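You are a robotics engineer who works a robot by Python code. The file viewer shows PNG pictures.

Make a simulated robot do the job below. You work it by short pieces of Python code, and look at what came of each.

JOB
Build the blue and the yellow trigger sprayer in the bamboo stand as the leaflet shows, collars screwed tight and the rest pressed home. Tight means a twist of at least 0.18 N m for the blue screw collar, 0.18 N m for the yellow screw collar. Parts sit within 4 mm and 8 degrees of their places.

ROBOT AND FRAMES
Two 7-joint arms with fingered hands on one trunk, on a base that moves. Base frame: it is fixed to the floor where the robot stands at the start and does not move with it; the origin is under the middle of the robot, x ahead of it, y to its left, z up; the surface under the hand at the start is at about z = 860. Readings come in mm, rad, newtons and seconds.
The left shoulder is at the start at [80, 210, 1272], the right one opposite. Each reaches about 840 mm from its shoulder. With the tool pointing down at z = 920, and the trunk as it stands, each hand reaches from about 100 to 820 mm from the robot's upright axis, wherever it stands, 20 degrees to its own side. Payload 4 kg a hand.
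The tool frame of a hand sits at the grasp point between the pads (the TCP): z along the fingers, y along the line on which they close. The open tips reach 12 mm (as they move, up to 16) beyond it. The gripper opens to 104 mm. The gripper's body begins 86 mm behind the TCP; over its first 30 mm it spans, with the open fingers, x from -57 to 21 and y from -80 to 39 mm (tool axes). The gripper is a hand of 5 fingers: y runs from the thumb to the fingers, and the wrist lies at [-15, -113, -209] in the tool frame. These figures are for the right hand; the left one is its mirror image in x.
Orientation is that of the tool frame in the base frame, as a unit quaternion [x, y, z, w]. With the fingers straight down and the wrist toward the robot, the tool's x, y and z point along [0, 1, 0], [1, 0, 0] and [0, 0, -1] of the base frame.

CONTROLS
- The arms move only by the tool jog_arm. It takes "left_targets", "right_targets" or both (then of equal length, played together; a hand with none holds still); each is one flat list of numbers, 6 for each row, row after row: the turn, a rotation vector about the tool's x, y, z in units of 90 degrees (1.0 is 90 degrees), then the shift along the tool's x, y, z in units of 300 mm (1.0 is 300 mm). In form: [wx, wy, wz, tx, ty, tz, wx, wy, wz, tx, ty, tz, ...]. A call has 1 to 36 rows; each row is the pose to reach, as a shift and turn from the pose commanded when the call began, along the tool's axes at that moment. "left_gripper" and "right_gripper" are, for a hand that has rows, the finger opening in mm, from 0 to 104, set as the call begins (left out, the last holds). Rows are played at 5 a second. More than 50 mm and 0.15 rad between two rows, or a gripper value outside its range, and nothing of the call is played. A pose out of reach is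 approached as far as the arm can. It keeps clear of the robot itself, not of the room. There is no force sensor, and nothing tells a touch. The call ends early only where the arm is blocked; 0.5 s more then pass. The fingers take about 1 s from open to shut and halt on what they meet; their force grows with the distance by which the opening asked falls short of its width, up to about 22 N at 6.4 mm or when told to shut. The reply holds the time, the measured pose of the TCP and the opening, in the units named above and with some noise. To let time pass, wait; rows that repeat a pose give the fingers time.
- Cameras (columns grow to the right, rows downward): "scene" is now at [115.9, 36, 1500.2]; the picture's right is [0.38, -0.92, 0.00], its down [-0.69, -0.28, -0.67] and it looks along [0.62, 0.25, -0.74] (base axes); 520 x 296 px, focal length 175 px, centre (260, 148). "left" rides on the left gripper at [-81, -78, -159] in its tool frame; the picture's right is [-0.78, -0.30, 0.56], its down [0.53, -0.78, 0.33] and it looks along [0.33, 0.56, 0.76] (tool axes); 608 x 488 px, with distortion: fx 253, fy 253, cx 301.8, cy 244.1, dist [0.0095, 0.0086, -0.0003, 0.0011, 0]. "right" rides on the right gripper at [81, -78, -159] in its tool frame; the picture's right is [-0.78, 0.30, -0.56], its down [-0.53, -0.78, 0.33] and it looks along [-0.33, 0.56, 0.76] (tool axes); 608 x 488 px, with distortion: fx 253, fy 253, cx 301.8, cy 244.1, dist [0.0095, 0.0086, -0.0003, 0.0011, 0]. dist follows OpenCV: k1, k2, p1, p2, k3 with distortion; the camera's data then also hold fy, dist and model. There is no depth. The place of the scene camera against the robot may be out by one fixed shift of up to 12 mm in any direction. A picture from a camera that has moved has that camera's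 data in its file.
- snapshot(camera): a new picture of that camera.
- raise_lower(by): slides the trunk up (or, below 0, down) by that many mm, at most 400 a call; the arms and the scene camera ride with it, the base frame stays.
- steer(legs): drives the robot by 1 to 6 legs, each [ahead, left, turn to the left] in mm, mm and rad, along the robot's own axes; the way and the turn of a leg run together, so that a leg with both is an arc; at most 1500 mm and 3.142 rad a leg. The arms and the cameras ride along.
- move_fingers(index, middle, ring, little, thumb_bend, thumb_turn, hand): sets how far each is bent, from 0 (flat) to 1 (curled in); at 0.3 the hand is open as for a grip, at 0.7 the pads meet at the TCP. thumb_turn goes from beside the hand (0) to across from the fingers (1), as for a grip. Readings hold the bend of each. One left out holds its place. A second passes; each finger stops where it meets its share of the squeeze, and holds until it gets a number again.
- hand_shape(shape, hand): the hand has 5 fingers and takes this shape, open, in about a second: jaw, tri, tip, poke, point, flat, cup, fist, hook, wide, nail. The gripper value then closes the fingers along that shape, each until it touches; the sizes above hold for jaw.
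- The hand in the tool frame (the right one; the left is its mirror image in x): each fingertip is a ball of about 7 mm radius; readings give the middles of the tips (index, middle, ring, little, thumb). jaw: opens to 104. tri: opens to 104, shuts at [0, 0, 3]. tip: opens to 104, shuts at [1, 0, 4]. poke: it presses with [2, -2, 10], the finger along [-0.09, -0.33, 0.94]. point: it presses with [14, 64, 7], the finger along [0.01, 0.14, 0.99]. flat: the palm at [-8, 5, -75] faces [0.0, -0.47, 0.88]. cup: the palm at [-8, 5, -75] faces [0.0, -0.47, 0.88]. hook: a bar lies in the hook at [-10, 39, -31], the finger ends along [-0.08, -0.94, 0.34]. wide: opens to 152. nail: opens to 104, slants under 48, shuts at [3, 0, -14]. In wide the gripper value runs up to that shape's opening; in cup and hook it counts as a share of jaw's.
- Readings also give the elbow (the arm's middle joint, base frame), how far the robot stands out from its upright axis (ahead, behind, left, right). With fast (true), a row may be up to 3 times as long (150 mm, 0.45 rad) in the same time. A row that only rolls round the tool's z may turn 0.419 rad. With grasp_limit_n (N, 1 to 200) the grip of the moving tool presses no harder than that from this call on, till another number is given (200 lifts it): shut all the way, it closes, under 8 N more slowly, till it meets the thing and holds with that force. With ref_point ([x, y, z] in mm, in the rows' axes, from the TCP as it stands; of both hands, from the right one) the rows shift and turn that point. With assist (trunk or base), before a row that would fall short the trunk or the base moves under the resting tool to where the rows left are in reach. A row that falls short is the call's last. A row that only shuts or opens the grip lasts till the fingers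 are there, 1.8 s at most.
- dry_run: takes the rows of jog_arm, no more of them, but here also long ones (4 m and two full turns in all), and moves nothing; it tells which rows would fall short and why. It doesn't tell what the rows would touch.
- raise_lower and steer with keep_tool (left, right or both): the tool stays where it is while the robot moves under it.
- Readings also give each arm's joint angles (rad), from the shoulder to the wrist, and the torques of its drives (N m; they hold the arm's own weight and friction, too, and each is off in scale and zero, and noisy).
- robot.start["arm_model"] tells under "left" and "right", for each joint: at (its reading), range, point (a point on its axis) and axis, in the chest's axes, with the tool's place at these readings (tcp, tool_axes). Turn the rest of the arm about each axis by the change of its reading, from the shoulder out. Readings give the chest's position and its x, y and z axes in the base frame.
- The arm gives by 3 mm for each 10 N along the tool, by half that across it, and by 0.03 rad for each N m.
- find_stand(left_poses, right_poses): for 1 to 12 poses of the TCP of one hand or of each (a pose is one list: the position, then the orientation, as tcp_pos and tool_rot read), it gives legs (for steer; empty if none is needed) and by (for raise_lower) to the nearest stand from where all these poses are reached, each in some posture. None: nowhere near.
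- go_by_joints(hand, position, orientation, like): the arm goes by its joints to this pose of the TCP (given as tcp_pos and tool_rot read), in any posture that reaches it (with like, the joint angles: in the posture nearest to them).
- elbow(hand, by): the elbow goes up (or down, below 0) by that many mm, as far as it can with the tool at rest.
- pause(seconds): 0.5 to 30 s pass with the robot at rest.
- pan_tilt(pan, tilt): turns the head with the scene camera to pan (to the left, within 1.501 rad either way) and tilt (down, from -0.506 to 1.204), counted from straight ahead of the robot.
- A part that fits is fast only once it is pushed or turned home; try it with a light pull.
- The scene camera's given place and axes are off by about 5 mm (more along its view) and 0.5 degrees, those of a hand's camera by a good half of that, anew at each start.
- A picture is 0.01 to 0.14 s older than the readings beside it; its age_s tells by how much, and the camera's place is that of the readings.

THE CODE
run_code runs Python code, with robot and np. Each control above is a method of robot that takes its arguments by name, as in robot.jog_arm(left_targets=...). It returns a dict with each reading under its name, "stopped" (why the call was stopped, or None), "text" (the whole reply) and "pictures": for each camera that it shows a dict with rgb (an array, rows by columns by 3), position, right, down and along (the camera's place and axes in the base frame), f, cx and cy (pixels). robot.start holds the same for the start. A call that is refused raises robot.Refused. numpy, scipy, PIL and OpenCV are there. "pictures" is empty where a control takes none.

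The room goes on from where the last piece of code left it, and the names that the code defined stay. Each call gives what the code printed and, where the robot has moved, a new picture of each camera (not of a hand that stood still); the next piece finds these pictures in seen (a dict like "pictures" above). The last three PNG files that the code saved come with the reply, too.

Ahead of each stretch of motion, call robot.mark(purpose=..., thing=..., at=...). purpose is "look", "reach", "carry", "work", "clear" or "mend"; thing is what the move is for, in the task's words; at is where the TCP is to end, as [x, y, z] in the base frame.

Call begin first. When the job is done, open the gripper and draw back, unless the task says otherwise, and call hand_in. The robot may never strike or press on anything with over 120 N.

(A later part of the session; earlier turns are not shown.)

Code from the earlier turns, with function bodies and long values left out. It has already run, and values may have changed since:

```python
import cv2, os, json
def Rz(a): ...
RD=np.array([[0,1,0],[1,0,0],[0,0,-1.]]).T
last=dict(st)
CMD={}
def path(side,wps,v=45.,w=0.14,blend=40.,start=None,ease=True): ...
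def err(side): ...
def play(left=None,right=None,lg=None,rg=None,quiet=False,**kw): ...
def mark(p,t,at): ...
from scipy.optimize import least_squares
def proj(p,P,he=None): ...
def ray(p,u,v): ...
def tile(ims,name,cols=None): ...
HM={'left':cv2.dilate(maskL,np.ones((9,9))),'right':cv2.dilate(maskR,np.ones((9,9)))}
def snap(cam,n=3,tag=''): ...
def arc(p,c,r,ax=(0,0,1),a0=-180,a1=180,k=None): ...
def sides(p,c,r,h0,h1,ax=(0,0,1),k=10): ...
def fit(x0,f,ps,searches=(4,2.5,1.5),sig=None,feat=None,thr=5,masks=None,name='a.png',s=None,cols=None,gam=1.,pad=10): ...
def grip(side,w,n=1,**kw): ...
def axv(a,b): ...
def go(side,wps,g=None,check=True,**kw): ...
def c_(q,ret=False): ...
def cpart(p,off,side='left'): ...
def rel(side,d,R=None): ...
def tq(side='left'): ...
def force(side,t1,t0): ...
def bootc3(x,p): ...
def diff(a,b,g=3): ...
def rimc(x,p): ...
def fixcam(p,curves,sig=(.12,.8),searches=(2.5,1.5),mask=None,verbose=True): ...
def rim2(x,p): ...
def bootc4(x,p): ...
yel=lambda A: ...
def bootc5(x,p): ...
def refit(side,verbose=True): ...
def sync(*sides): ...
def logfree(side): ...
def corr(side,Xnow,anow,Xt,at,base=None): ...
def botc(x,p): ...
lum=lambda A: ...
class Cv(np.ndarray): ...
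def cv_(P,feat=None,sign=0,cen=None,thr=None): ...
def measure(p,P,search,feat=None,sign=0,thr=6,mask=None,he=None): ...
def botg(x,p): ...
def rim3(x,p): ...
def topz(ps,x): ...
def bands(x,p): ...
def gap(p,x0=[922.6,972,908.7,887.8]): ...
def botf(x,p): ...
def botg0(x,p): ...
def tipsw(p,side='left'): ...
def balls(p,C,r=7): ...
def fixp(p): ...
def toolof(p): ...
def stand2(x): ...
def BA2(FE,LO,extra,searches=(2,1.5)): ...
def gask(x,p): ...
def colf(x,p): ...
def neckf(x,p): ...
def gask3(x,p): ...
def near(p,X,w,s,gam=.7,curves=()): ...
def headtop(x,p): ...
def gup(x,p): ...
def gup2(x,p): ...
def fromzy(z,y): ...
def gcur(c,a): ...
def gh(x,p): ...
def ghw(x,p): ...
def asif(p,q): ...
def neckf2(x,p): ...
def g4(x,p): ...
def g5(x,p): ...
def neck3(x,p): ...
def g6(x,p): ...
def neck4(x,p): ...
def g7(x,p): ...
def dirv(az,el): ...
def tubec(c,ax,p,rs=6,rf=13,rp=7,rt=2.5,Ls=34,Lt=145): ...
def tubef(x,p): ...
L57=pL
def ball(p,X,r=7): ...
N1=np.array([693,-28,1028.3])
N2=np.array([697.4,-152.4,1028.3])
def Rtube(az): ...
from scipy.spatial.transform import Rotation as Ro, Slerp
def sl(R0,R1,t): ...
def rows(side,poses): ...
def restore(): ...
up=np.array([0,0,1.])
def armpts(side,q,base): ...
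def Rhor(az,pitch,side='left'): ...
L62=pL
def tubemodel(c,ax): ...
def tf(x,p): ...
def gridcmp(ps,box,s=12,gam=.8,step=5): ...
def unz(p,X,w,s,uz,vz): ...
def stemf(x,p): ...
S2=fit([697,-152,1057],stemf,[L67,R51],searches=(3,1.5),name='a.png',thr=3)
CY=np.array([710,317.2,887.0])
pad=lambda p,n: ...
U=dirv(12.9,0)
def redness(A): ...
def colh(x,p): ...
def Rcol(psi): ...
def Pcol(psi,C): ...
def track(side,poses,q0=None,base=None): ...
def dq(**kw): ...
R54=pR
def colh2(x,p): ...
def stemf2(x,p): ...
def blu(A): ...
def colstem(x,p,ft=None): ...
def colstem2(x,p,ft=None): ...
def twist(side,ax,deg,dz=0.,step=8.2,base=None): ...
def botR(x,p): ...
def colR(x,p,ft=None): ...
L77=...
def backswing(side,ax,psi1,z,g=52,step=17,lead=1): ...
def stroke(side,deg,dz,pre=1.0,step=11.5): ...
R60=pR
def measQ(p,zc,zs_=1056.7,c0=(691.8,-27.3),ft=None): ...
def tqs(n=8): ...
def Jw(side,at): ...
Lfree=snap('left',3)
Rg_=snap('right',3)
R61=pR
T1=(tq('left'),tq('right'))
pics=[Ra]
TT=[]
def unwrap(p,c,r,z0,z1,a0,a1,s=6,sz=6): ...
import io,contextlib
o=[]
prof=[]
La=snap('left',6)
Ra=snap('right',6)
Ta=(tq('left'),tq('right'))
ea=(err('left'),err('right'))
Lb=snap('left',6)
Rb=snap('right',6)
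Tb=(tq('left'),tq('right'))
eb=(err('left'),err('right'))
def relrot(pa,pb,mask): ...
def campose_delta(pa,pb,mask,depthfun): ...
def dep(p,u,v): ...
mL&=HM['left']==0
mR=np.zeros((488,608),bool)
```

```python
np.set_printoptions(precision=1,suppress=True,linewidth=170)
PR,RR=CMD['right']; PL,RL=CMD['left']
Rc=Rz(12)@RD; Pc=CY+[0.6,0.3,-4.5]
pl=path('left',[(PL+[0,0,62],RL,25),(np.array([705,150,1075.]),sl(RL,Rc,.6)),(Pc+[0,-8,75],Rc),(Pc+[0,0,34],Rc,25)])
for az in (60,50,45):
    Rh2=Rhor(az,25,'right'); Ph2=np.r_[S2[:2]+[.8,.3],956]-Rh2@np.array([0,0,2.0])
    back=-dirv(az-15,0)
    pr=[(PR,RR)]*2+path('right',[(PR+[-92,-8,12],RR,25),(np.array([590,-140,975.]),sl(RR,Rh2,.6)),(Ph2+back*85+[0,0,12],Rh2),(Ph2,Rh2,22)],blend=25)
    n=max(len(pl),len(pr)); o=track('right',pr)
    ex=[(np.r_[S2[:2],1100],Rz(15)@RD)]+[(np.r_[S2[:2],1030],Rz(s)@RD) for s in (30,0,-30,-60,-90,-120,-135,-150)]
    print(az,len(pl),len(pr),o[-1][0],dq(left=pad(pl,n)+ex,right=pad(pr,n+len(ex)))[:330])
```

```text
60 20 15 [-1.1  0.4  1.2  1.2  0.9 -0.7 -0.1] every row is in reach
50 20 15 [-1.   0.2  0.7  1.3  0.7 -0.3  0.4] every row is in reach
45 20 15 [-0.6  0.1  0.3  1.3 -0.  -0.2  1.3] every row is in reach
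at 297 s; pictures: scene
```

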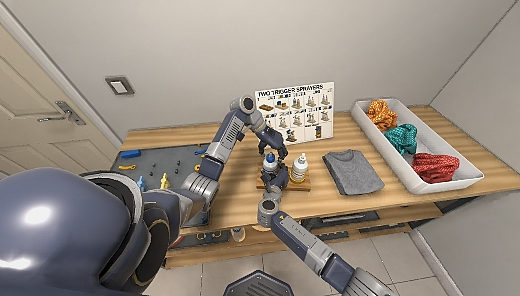

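```python
az=60
Rh2=Rhor(az,25,'right'); Ph2=np.r_[S2[:2]+[.8,.3],956]-Rh2@np.array([0,0,2.0]); back=-dirv(az-12,0)
pr=[(PR,RR)]*2+path('right',[(PR+[-92,-8,12],RR,25),(np.array([588,-140,978.]),sl(RR,Rh2,.6)),(Ph2+back*85+[0,0,12],Rh2),(Ph2,Rh2,22)],blend=25,v=36)
print(len(pl),len(pr))
mark('reach','yellow screw collar',Pc)
play(left=pl,right=pr,rg=96)
logfree('left');logfree('right')
pL=snap('left',3); pR=snap('right',3); L79=pL; R62=pR
print(last['right_fingertips'],last['left_joint angles'],last['right_joint angles'])
x=fit([*CY,6.6,17.5,21.5],colf,[L79,L57,L62],searches=(3,1.5),name='a.png',sig=[3,3,1,.3,.5,.5])
x1=fit([*x],colf,[L79],searches=(2,1.5),name=None,sig=[3,3,.2,.1,.1,.1])
```

```text
20 17
left at [711.2 318.4 917.1] err [0.6 0.9 0.6] [0.1 0.1 0.2] open 50.4
right at [ 694.7 -154.9  957.3] err [-0.8 -0.9  0.5] [-0.2  0.1 -0.2] open 93.9
[[8.6, 55.1, 3.3], [-9.1, 54.7, 3.9], [-25.1, -7.0, -55.1], [-36.4, -8.0, -62.3], [-0.2, -56.4, 1.4]] [0.738, 0.269, 0.016, 1.473, 0.161, -1.115, -0.274] [-0.845, 0.251, 0.792, 1.244, 0.972, -0.567, 0.007]
fit [709.3 316.8 888.6   6.5  17.1  20.8] sd [0.1 0.1 0.2 0.1 0.1 0.3] med 0.32 n 177
fit [707.3 315.5 888.6   6.9  17.2  20.8] sd [0.2 0.2 0.2 0.2 0.1 0.1] med 0.2 n 74
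at 303 s; pictures: scene, right, left, a.png
```

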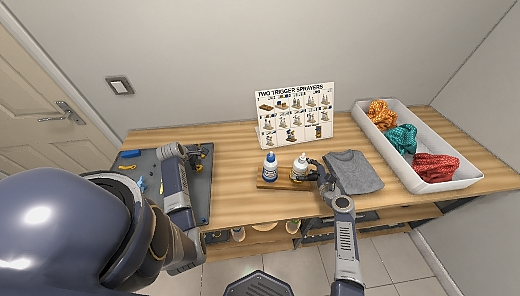

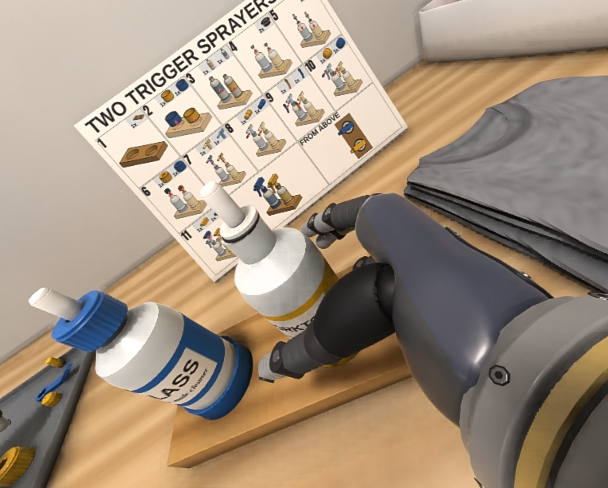

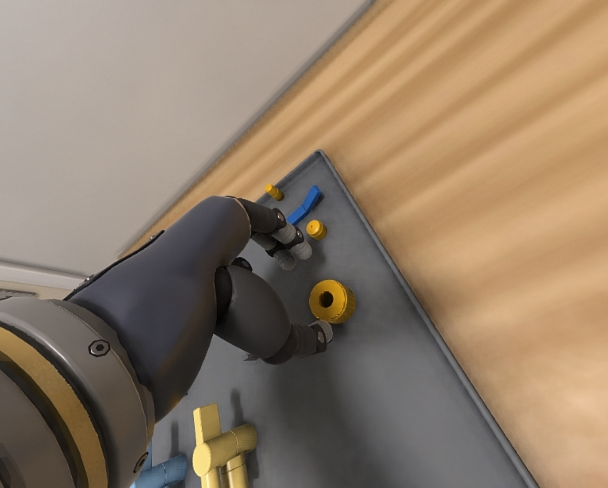

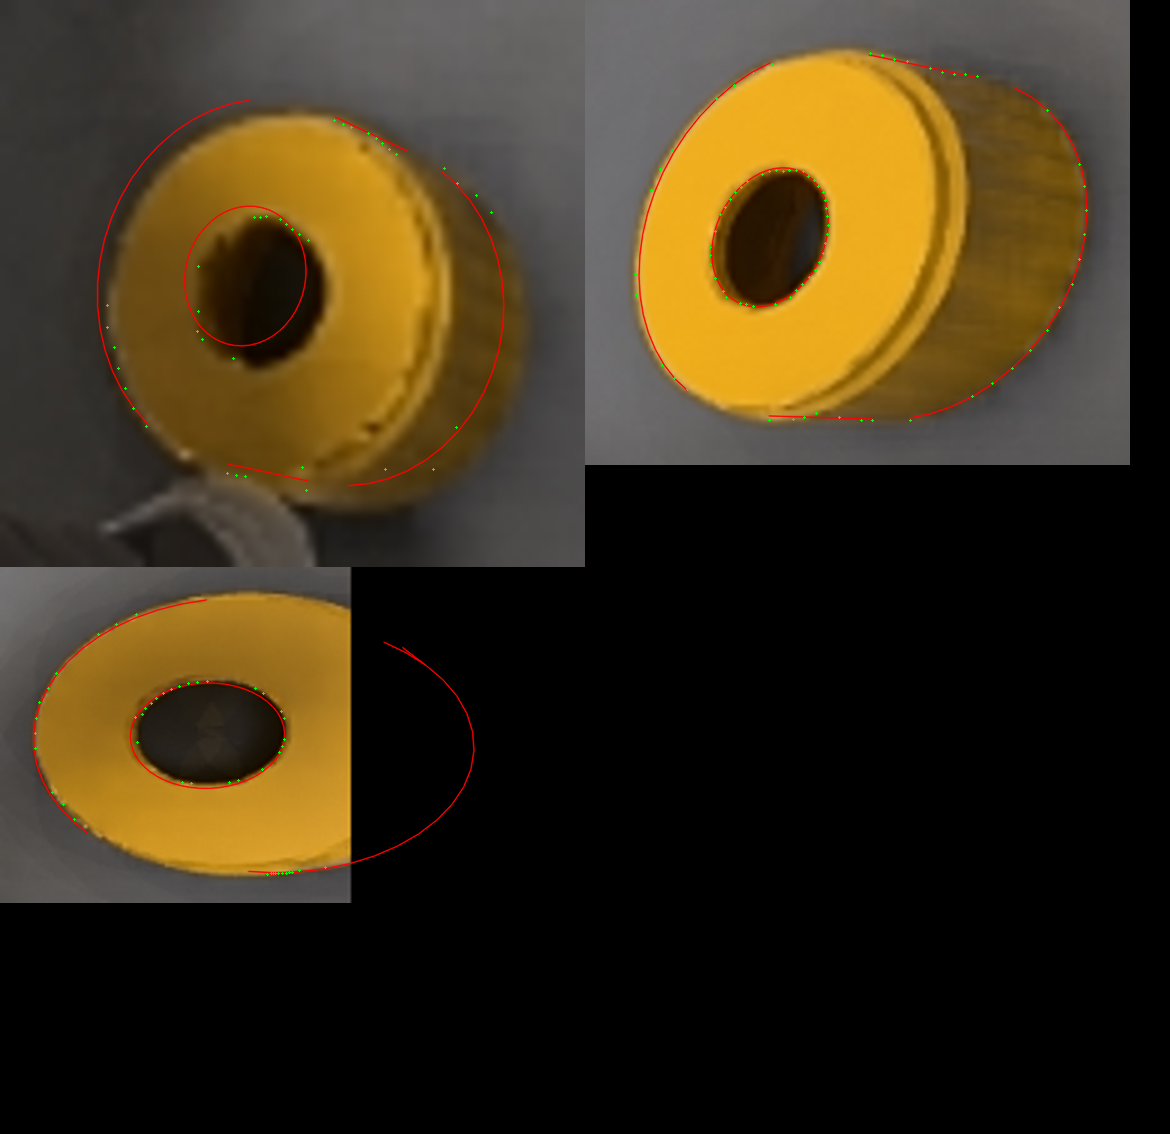

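```python
x1=fit([708,316.4,887,6.6,17.3,21.3],colf,[L79],searches=(2,1.5),name=None,sig=[3,3,.1,.3,.3,.3])
Pt,Rt=toolof(L79); print(Pt,CMD['left'][0])
d_=x1[:3]-Pt; Pc=np.r_[(CMD['left'][0]*.4+Pt*.6+d_)[:2],882.5]; print(Pc)
PR,RR=CMD['right']
pl=path('left',[(Pc+[0,0,16],Rc,9),(Pc,Rc,7)])
tr0=tq('right')
play(left=pl[:2],right=[(PR+[.6,.8,0],RR)]*2,rg=68,lg=46,grasp_limit_n=200,quiet=True)
play(left=pl[2:],right=[CMD['right']]*(len(pl)-2),rg=0,grasp_limit_n=18)
grip('left',0,n=1,grasp_limit_n=15)
print(last['right_fingertips'],last['right_opening'])
pL=snap('left',3); pR=snap('right',3); L80=pL
tile([near(pL,CY,50,8),near(pR,S2-[0,0,50],100,4)],'a.png')
```

```text
fit [707.7 316.3 887.    6.9  17.5  21.4] sd [0.1 0.1 0.1 0.1 0.2 0.3] med 0.2 n 98
[710.7 317.7 917.3] [710.6 317.5 916.6]
[707.7 316.2 882.5]
left at [707.8 315.9 880.7] err [ 0.1 -0.3 -1.8] [0.1 0.1 0.2] open 45.6
right at [ 695.6 -153.2  955.6] err [-0.4  0.1 -1.3] [-0.2  0.1 -0.2] open 52.7
left at [707.8 316.  880.9] err [ 0.1 -0.2 -1.6] [0.1 0.1 0.2] open 26.9
tips [[-8.7, 17.9, 4.1], [9.5, 19.7, 3.4], [24.7, -6.8, -59.8], [36.7, -7.7, -65.6], [0.5, -23.4, 2.8]]
[[9.2, 33.3, 4.3], [-9.5, 33.8, 4.2], [-25.0, -5.0, -64.5], [-36.5, -5.1, -71.2], [0.2, -35.9, 3.0]] 52.6
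at 306 s; pictures: scene, right, left, a.png
```

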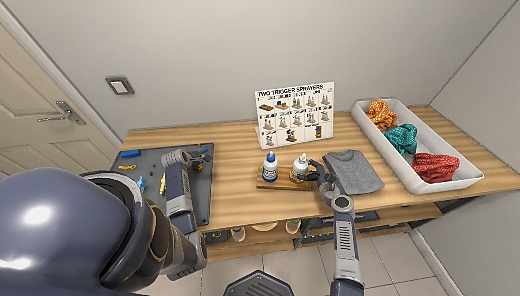

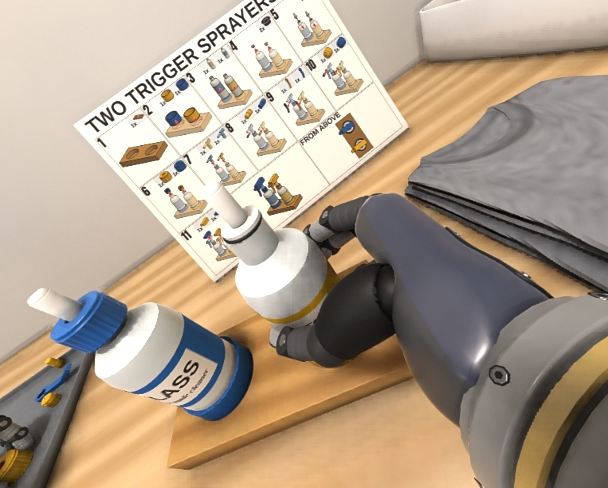

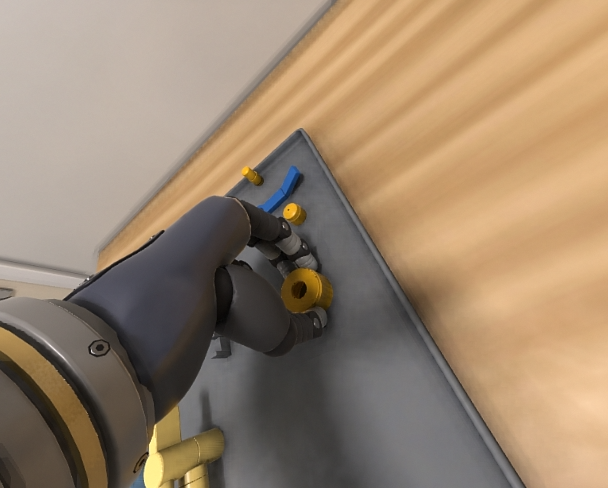

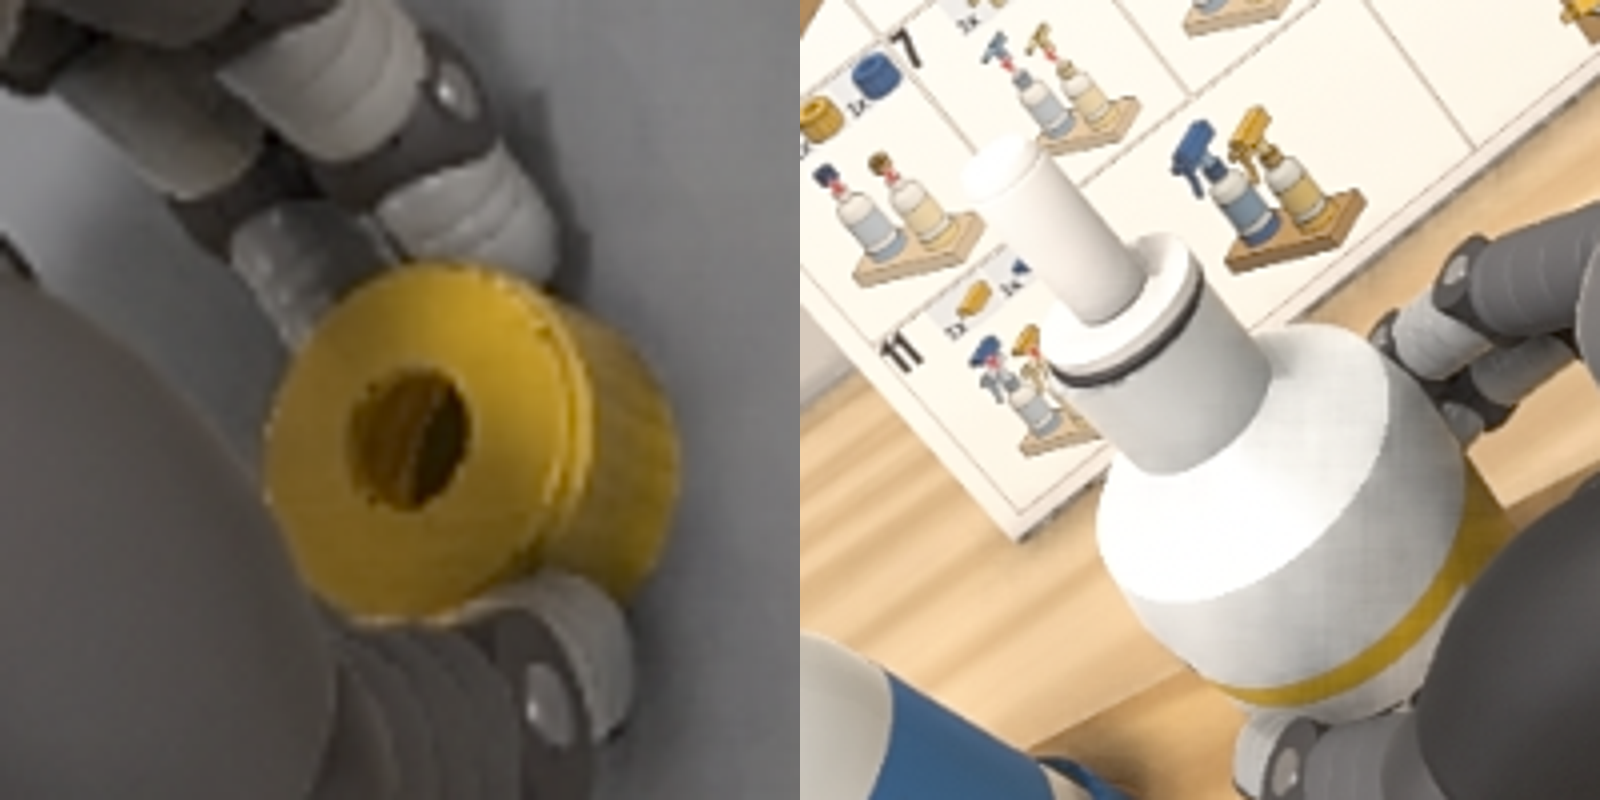

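```python
PL,RL=CMD['left']
R30=Rz(30)@RD
mark('carry','yellow screw collar',[696,-153,1036])
go('left',[(PL+[0,-4,70],RL,30),(np.array([700,70,1110.]),sl(RL,R30,.6)),(np.array([696,-120,1112.]),R30),(np.array([696.3,-152.3,1082.]),R30,20)])
logfree('left')
pL=snap('left',4); pR=snap('right',4); L81=pL; R63=pR
def yelf(A):
    A=np.asarray(A,float); return (A[...,0]+A[...,1]-2*A[...,2])/(A.sum(-1)+40)*250
Pt,Rt=toolof(pL)
x0=[*(Pt+[0,-.5,6]),0,0, 696,-153,1056,0,0, 0,0,0, 17.2,13.1]
xx=fit(x0,lambda x,p:colstem(x,p,yelf),[pL,pR],searches=(4,2.5,1.2),sig=[3,3,3,4,4,3,3,3,.7,.7,1.2,1.2,1.2,.2,.1],name='a.png',thr=4,gam=.9)
```

```text
left at [ 697.1 -152.4 1082.5] err [ 0.8 -0.1  0.5] [ 0.1  0.1 -0.3] open 25.7
fit [ 696.3 -153.7 1085.6   -2.1   -1.2  695.8 -157.1 1055.5    0.    -3.1    0.1    1.    -0.    15.7   13.1] sd [0.8 0.8 1.2 2.5 1.3 0.5 0.6 1.1 0.7 0.6 0.8 0.6 1.1 0.1 0.1] med 0.19 n 128
at 311 s; pictures: scene, left, a.png
```

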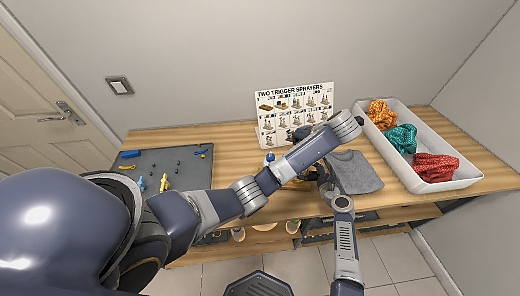

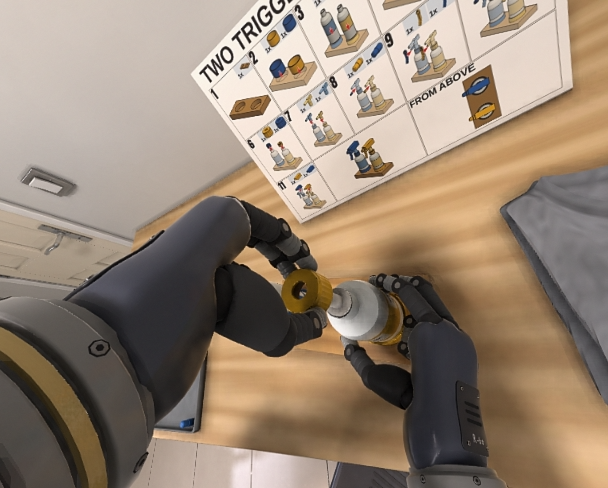

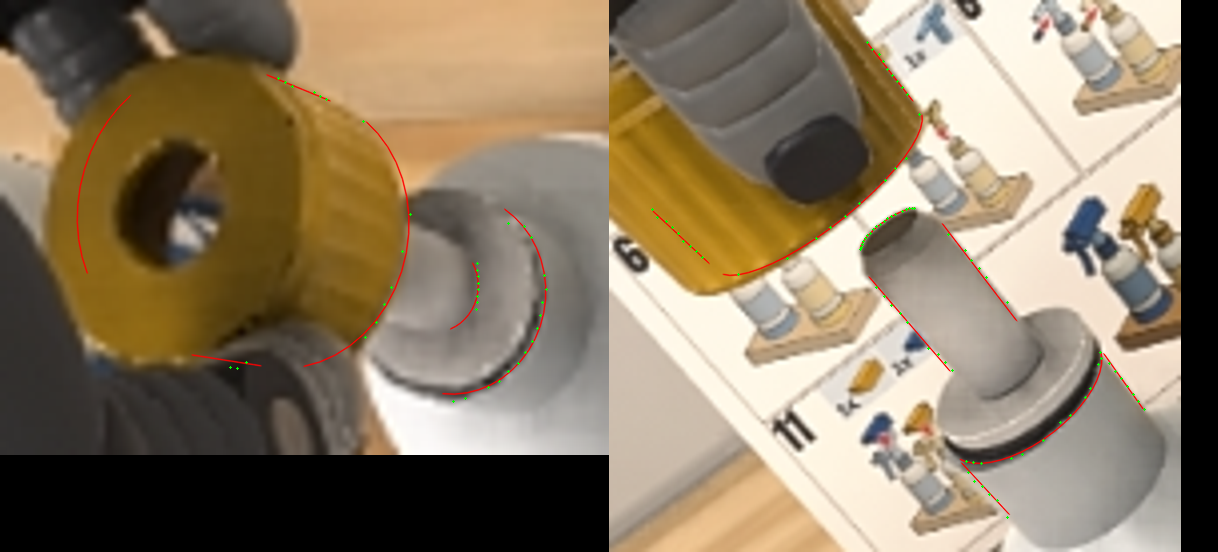

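```python
def yelf(A):
    A=np.asarray(A,float); return -np.clip(A[...,2],35,130)*1.5
x0=[696,-151.5,1088,0,0, 696,-155,1056,0,0, 0,0,0, 17.2,13.1]
xx=fit(x0,lambda x,p:colstem(x,p,yelf),[pL,pR],searches=(6,4,2.5,1.2),sig=[3,3,3,4,4,3,3,3,1.5,1.5,1.2,1.2,1.2,.1,.1],name='a.png',thr=5,gam=.9)
```

```text
fit [ 695.5 -151.8 1085.9   -1.2   -1.7  695.5 -156.7 1055.5    0.4   -2.9    0.4    0.6   -0.1   17.7   13.1] sd [0.6 0.8 1.2 1.6 0.9 0.9 0.7 1.1 1.8 0.8 0.8 0.6 1.1 0.1 0.1] med 0.17 n 142
at 311 s; pictures: a.png
```

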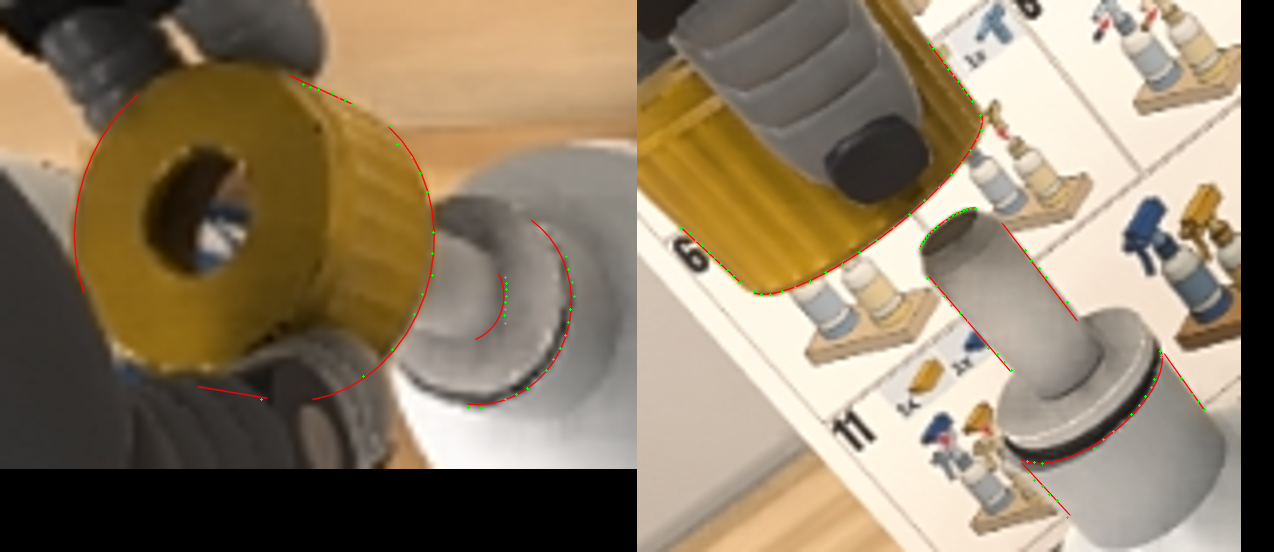

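```python
Cn=xx[:3]; an=axv(xx[3]*.7,xx[4]*.7)
base_=(CMD['left'][0]*0.5+Pt*0.5,CMD['left'][1])
P1,R1=corr('left',Cn,an,[695.7,-154.3,1062.5],up,base=base_)
tl=tq('left'); PR,RR=CMD['right']
pl=path('left',[(P1+[0,0,16],R1,5),(P1,R1,7)],blend=0)
play(left=pl,right=[(PR+[.1,.7,0],RR),(PR+[.2,1.4,0],RR)])
pL=snap('left',4); pR=snap('right',4); L82=pL; R64=pR
def colstem3(x,p,ft):
    o=colstem2(x,p,ft)
    o_=np.array(x[10:13]) if p['cam']=='right' else np.zeros(3); s=np.array(x[5:8])+o_; b=axv(x[8],x[9])
    if p['cam']=='right': o+=[cv_(arc(p,s-b*48.8,x[14],b,a0=-70,a1=70),lum,0),cv_(arc(p,s-b*57.2,31,b,a0=-60,a1=60),lum,0)]
    return o
x0=np.array(xx); x0[:10]=[695.7,-154.3,1062.5,0,0,695.7,-154.3,1055.5,0,-.5]
xx2=fit(x0,lambda x,p:colstem3(x,p,yelf),[pL,pR],searches=(3,2,1.2),sig=[2,2,2,2,2,2,2,.7,1,1,.6,.6,.6,.1,.1],name='a.png',thr=4,gam=.9)
print(force('left',tq('left'),tl))
```

```text
left at [ 696.8 -155.1 1057.8] err [ 0.   0.3 -0.6] [ 0.1  0.1 -0.1] open 25.7
right at [ 695.7 -151.5  956.5] err [-0.5  0.4 -0.4] [-0.   0.  -0.1] open 52.6
fit [ 695.3 -154.5 1062.2   -0.2   -0.5  697.  -152.4 1055.5    1.9    0.3   -0.1    1.7   -0.1   17.7   13.1] sd [0.5 0.8 0.7 1.6 1.6 0.9 0.8 0.6 1.1 1.3 0.7 0.5 0.5 0.1 0.1] med 0.16 n 118
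[-0.6 -0.8  0.4]
at 313 s; pictures: scene, left, a.png
```

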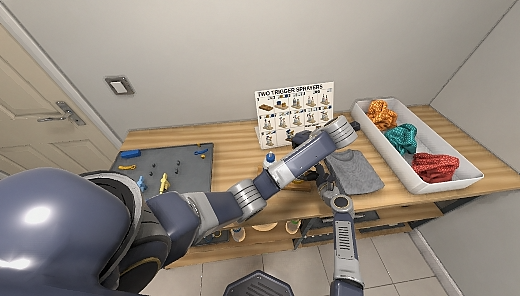

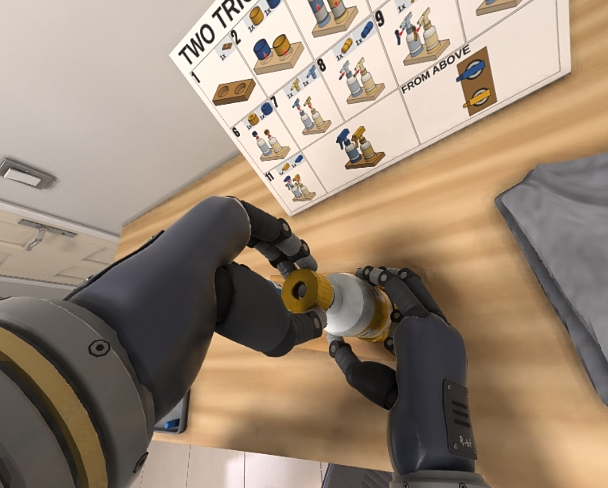

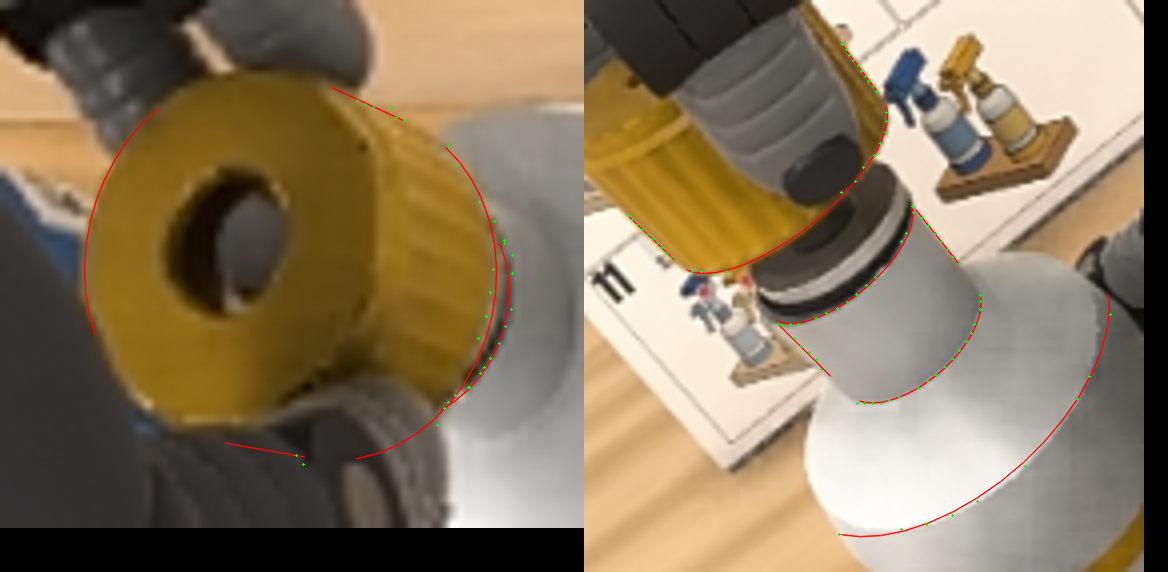

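```python
P_,R_=CMD['left']
P2=P_+[1.2,1.8,0]
zs=[-.5,-3,-6,-9.5,-13,-16,-19,-21.5,-23]
play(left=[(P2+[0,0,z],R_) for z in zs])
print(force('left',tq('left'),tl))
pL=snap('left',4); pR=snap('right',4); L83=pL; R65=pR
c2=(696.2,-151.2)
out,im=measQ(pR,1041,zs_=1055.5,c0=c2,ft=yelf)
tile([near(pL,N2+[0,0,8],45,8),im],'a.png')
```

```text
left at [ 696.3 -153.7 1038.9] err [-1.7 -0.1  3.5] [ 0.1 -0.2 -0.2] open 27.5
[-2.7 -1.  -6.5]
stem [ 695.7 -153.  1056.4] collar top 1042.67 stem out 13.72
at 315 s; pictures: scene, left, a.png
```

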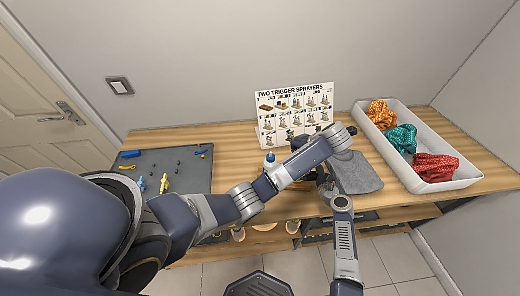

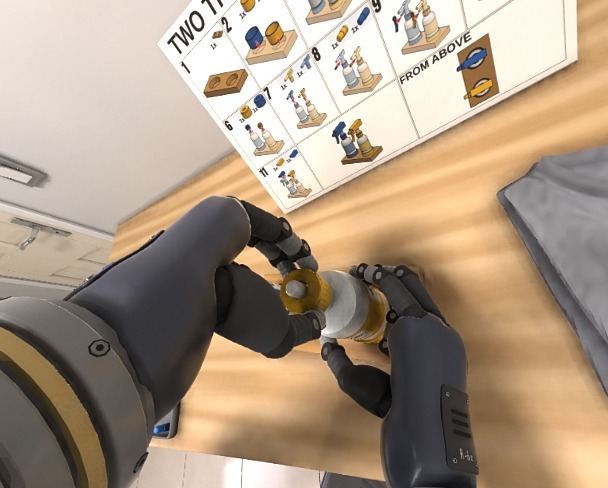

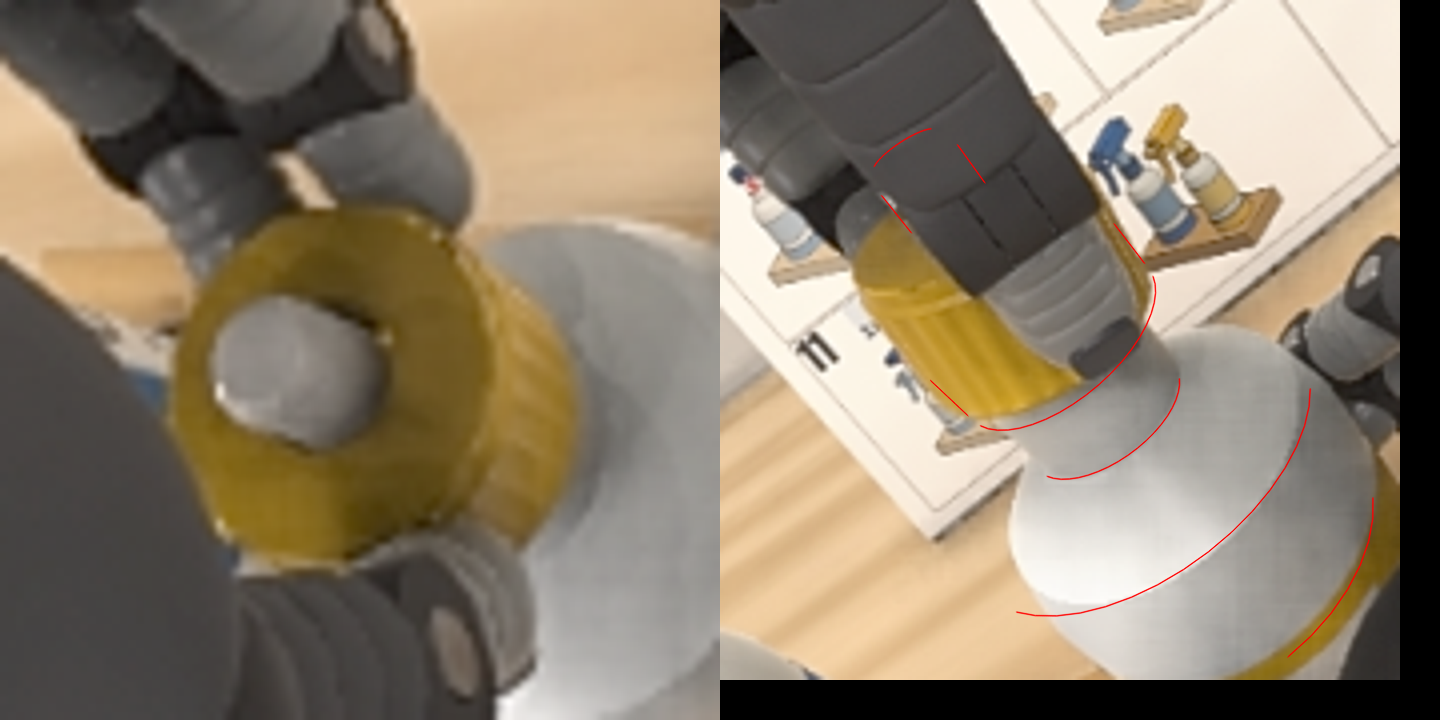

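```python
P_,R_=CMD['left']; P_=P_+[-1.0,0,0]
AX2=np.array([696.0,-153.0,0])
mark('work','yellow screw collar',[696,-153,1027])
pp=twist('left',AX2,-178,dz=-2.0,base=(P_,R_))
t=dq(left=pp); print(t)
if t.startswith('every'):
    play(left=pp)
    print(last['left_joint angles'],tq('left'),tq('right'))
    pL=snap('left',4); pR=snap('right',4); L84=pL; R66=pR
    out,im=measQ(pR,1040,zs_=1056,c0=(695.7,-152.5),ft=yelf)
    tile([near(pL,N2+[0,0,8],45,8),im],'a.png')
```

```text
every row is in reach
left at [ 695.5 -152.7 1034.8] err [ 0.5 -0.3  1.4] [-0.3  0.3  0.1] open 26.2
[-0.101, 1.257, -0.485, 0.305, 1.026, -1.813, -1.984] [-1.4 17.7  0.9  5.1  0.5  0.2 -0.2] [-1.9  8.9 -2.5  9.6  0.5 -0.2 -0.2]
stem [ 695.7 -153.  1057.1] collar top 1039.32 stem out 17.74
at 320 s; pictures: scene, left, a.png
```

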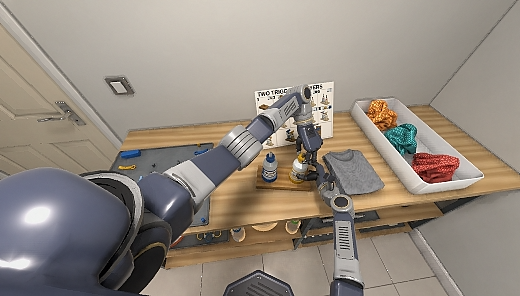

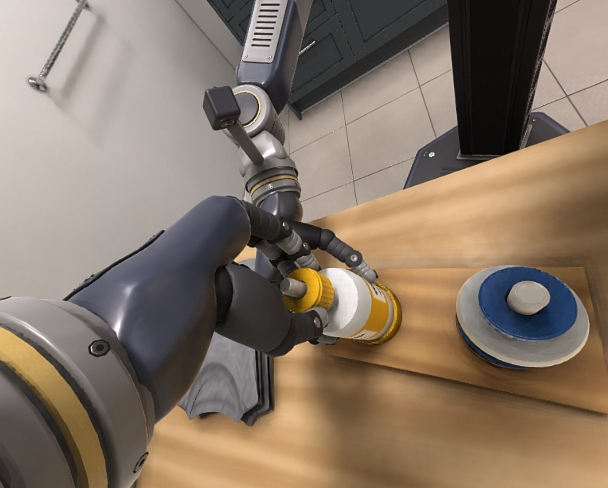

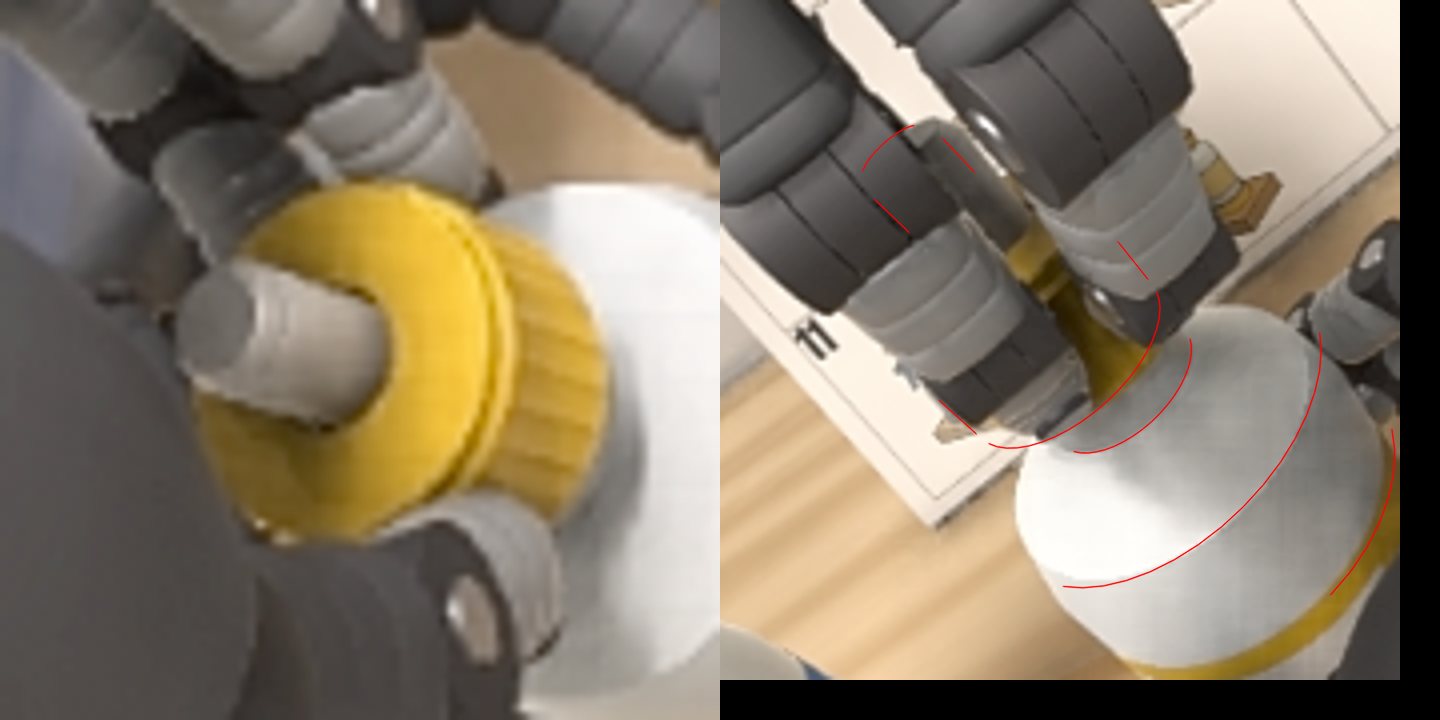

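```python
def colL(x,p,ft):
    c=np.array(x[:3]); a=axv(x[4],x[5]); m=c-a*10; s=c+a*x[3]
    return [cv_(arc(p,c-a*21.3,17.4,a,a0=-55,a1=65),ft,-1,m),cv_(arc(p,c,5.8,a,a0=-70,a1=70),ft,1,c),cv_(arc(p,s,4.6,a,a0=100,a1=260),lum,0),cv_(arc(p,s,4.6,a,a0=-60,a1=60),lum,0)]+[cv_(q,ft,1,c+a*5) for q in sides(p,c,5.8,1,10,a,k=8)]
def measL(p,out0,ft,dz=6.):
    Pt,Rt=toolof(p)
    with contextlib.redirect_stdout(io.StringIO()):
        x=fit([*(Pt+[0,0,dz]),out0,0,0],lambda x,p:colL(x,p,ft),[p],searches=(4,2.5,1.5),sig=[3,3,1,3,.3,.3],name=None,thr=3)
    print('collar',x[:3],'stem out %.2f'%x[3]); return x,near(p,x[:3],42,8,curves=colL(x,p,ft))
xa,a=measL(L77,17,blu,2.9); xb,b_=measL(Lfree,21.3,blu,6.3); xc,c_=measL(L84,17,yelf,5.5)
tile([a,b_,c_],'a.png')
```

```text
collar [ 691.8  -33.6 1030.6] stem out 20.43
collar [ 694.5  -29.7 1031.3] stem out 22.11
collar [ 697.3 -154.5 1040.1] stem out 18.46
at 320 s; pictures: none, as the robot has not moved
```

View /workdir/runs/start0/a.png

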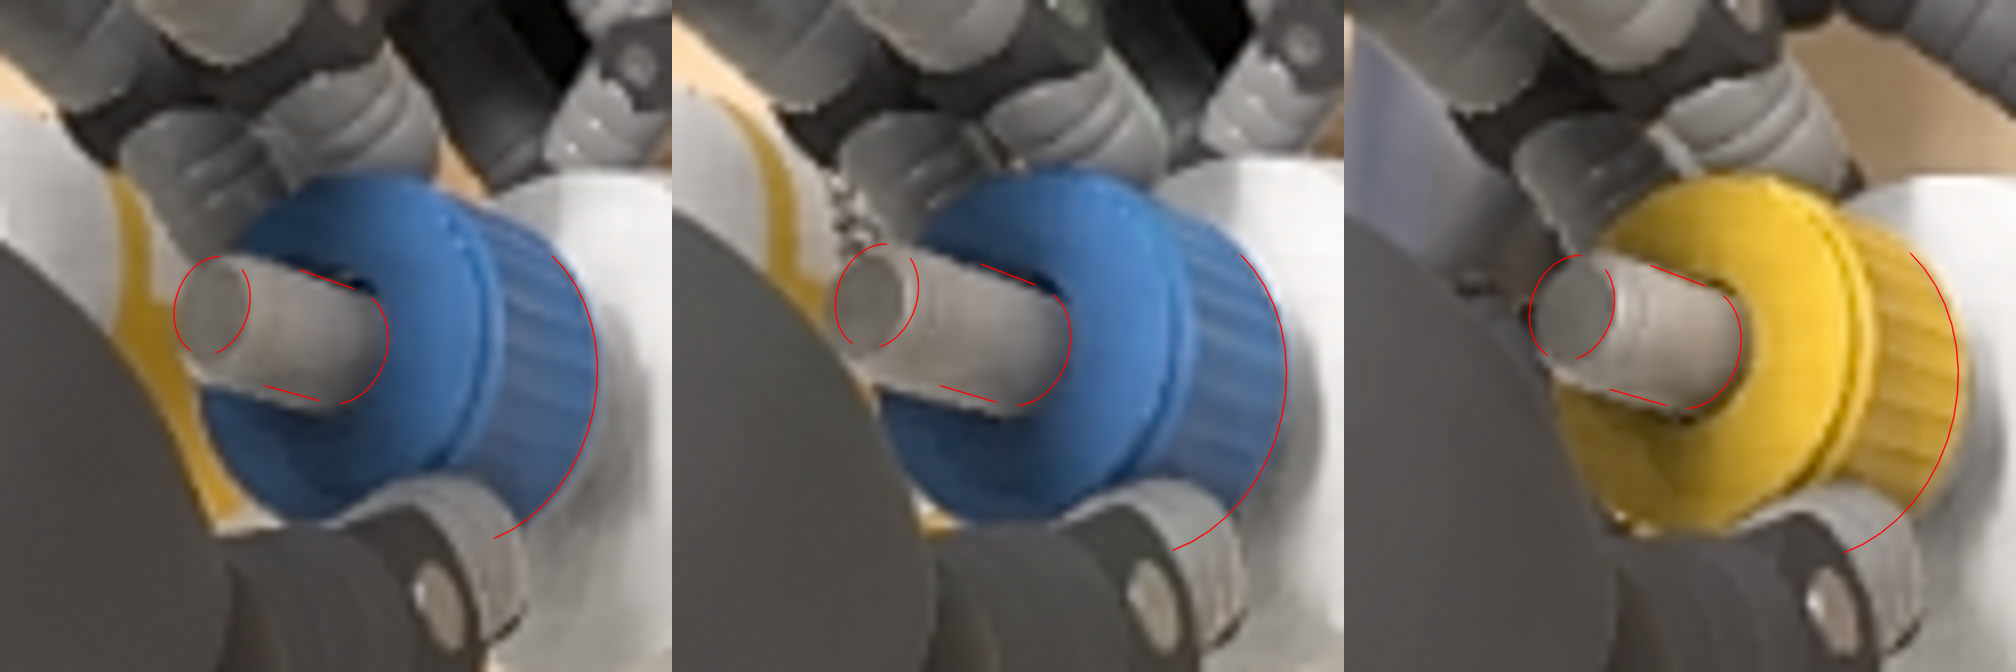

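```python
AX2=np.array([696.0,-152.8,0]); zt=1032.5; ims=[]; out=17.3
for k in range(3):
    backswing('left',AX2,32,zt)
    pR=snap('right',4); o2,im=measQ(pR,1056.3-out,zs_=1056.3,c0=(695.9,-152.3),ft=yelf); ims.append(im)
    grip('left',0,n=1,quiet=True,grasp_limit_n=14)
    stroke('left',-180,-1.4,pre=0.7)
    print(tq('left'),last['left_fingertips'][4],last['left_opening'])
    out+=1.5; zt-=1.5
    if tq('left')[6]<-0.4 or last['left_opening']<22: break
backswing('left',AX2,32,zt)
pR=snap('right',4); o2,im=measQ(pR,1056.3-out,zs_=1056.3,c0=(695.9,-152.3),ft=yelf); ims.append(im)
tile(ims,'b.png',2)
```

```text
stem [ 694.4 -151.7 1056.5] collar top 1038.87 stem out 17.65
tips [[-9.3, 17.8, 4.4], [8.9, 21.0, 2.9], [25.2, -7.2, -61.3], [34.5, -7.6, -66.6], [-0.5, -23.2, 2.8]]
left at [ 695.9 -153.3 1031.5] err [-0.1 -0.5  1.1] [-0.7  0.2  0. ] open 26.1
[-0.7 17.9  1.1  5.8  0.5  0.7 -0.3] [-1.5, -22.9, 3.5] 26.1
stem [ 693.8 -152.2 1056. ] collar top 1036.9 stem out 19.08
tips [[-8.8, 17.7, 3.7], [8.3, 20.8, 4.5], [25.3, -7.2, -56.1], [36.3, -7.9, -64.6], [-0.1, -23.2, 3.1]]
left at [ 697.6 -152.8 1030.4] err [1.6 0.  1.5] [-0.1  0.1  0.2] open 26.7
[ 0.4 16.7  0.8  5.6  0.3  0.7 -0.3] [-0.3, -22.3, 2.7] 26.7
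stem [ 695.1 -152.1 1055.3] collar top 1034.4 stem out 20.94
tips [[-9.1, 19.9, 3.6], [9.0, 19.7, 3.1], [25.2, -6.8, -57.6], [36.2, -7.6, -64.0], [-1.5, -23.2, 2.6]]
left at [ 696.3 -153.6 1028.2] err [ 0.3 -0.8  0.8] [-0.1  0.1  0.4] open 26.2
[-0.3 18.5  1.1  5.7  0.5  0.4 -0.3] [-1.5, -23.2, 2.6] 26.2
stem [ 694.6 -152.8 1055.6] collar top 1033.48 stem out 22.15
at 353 s; pictures: scene, left, b.png
```

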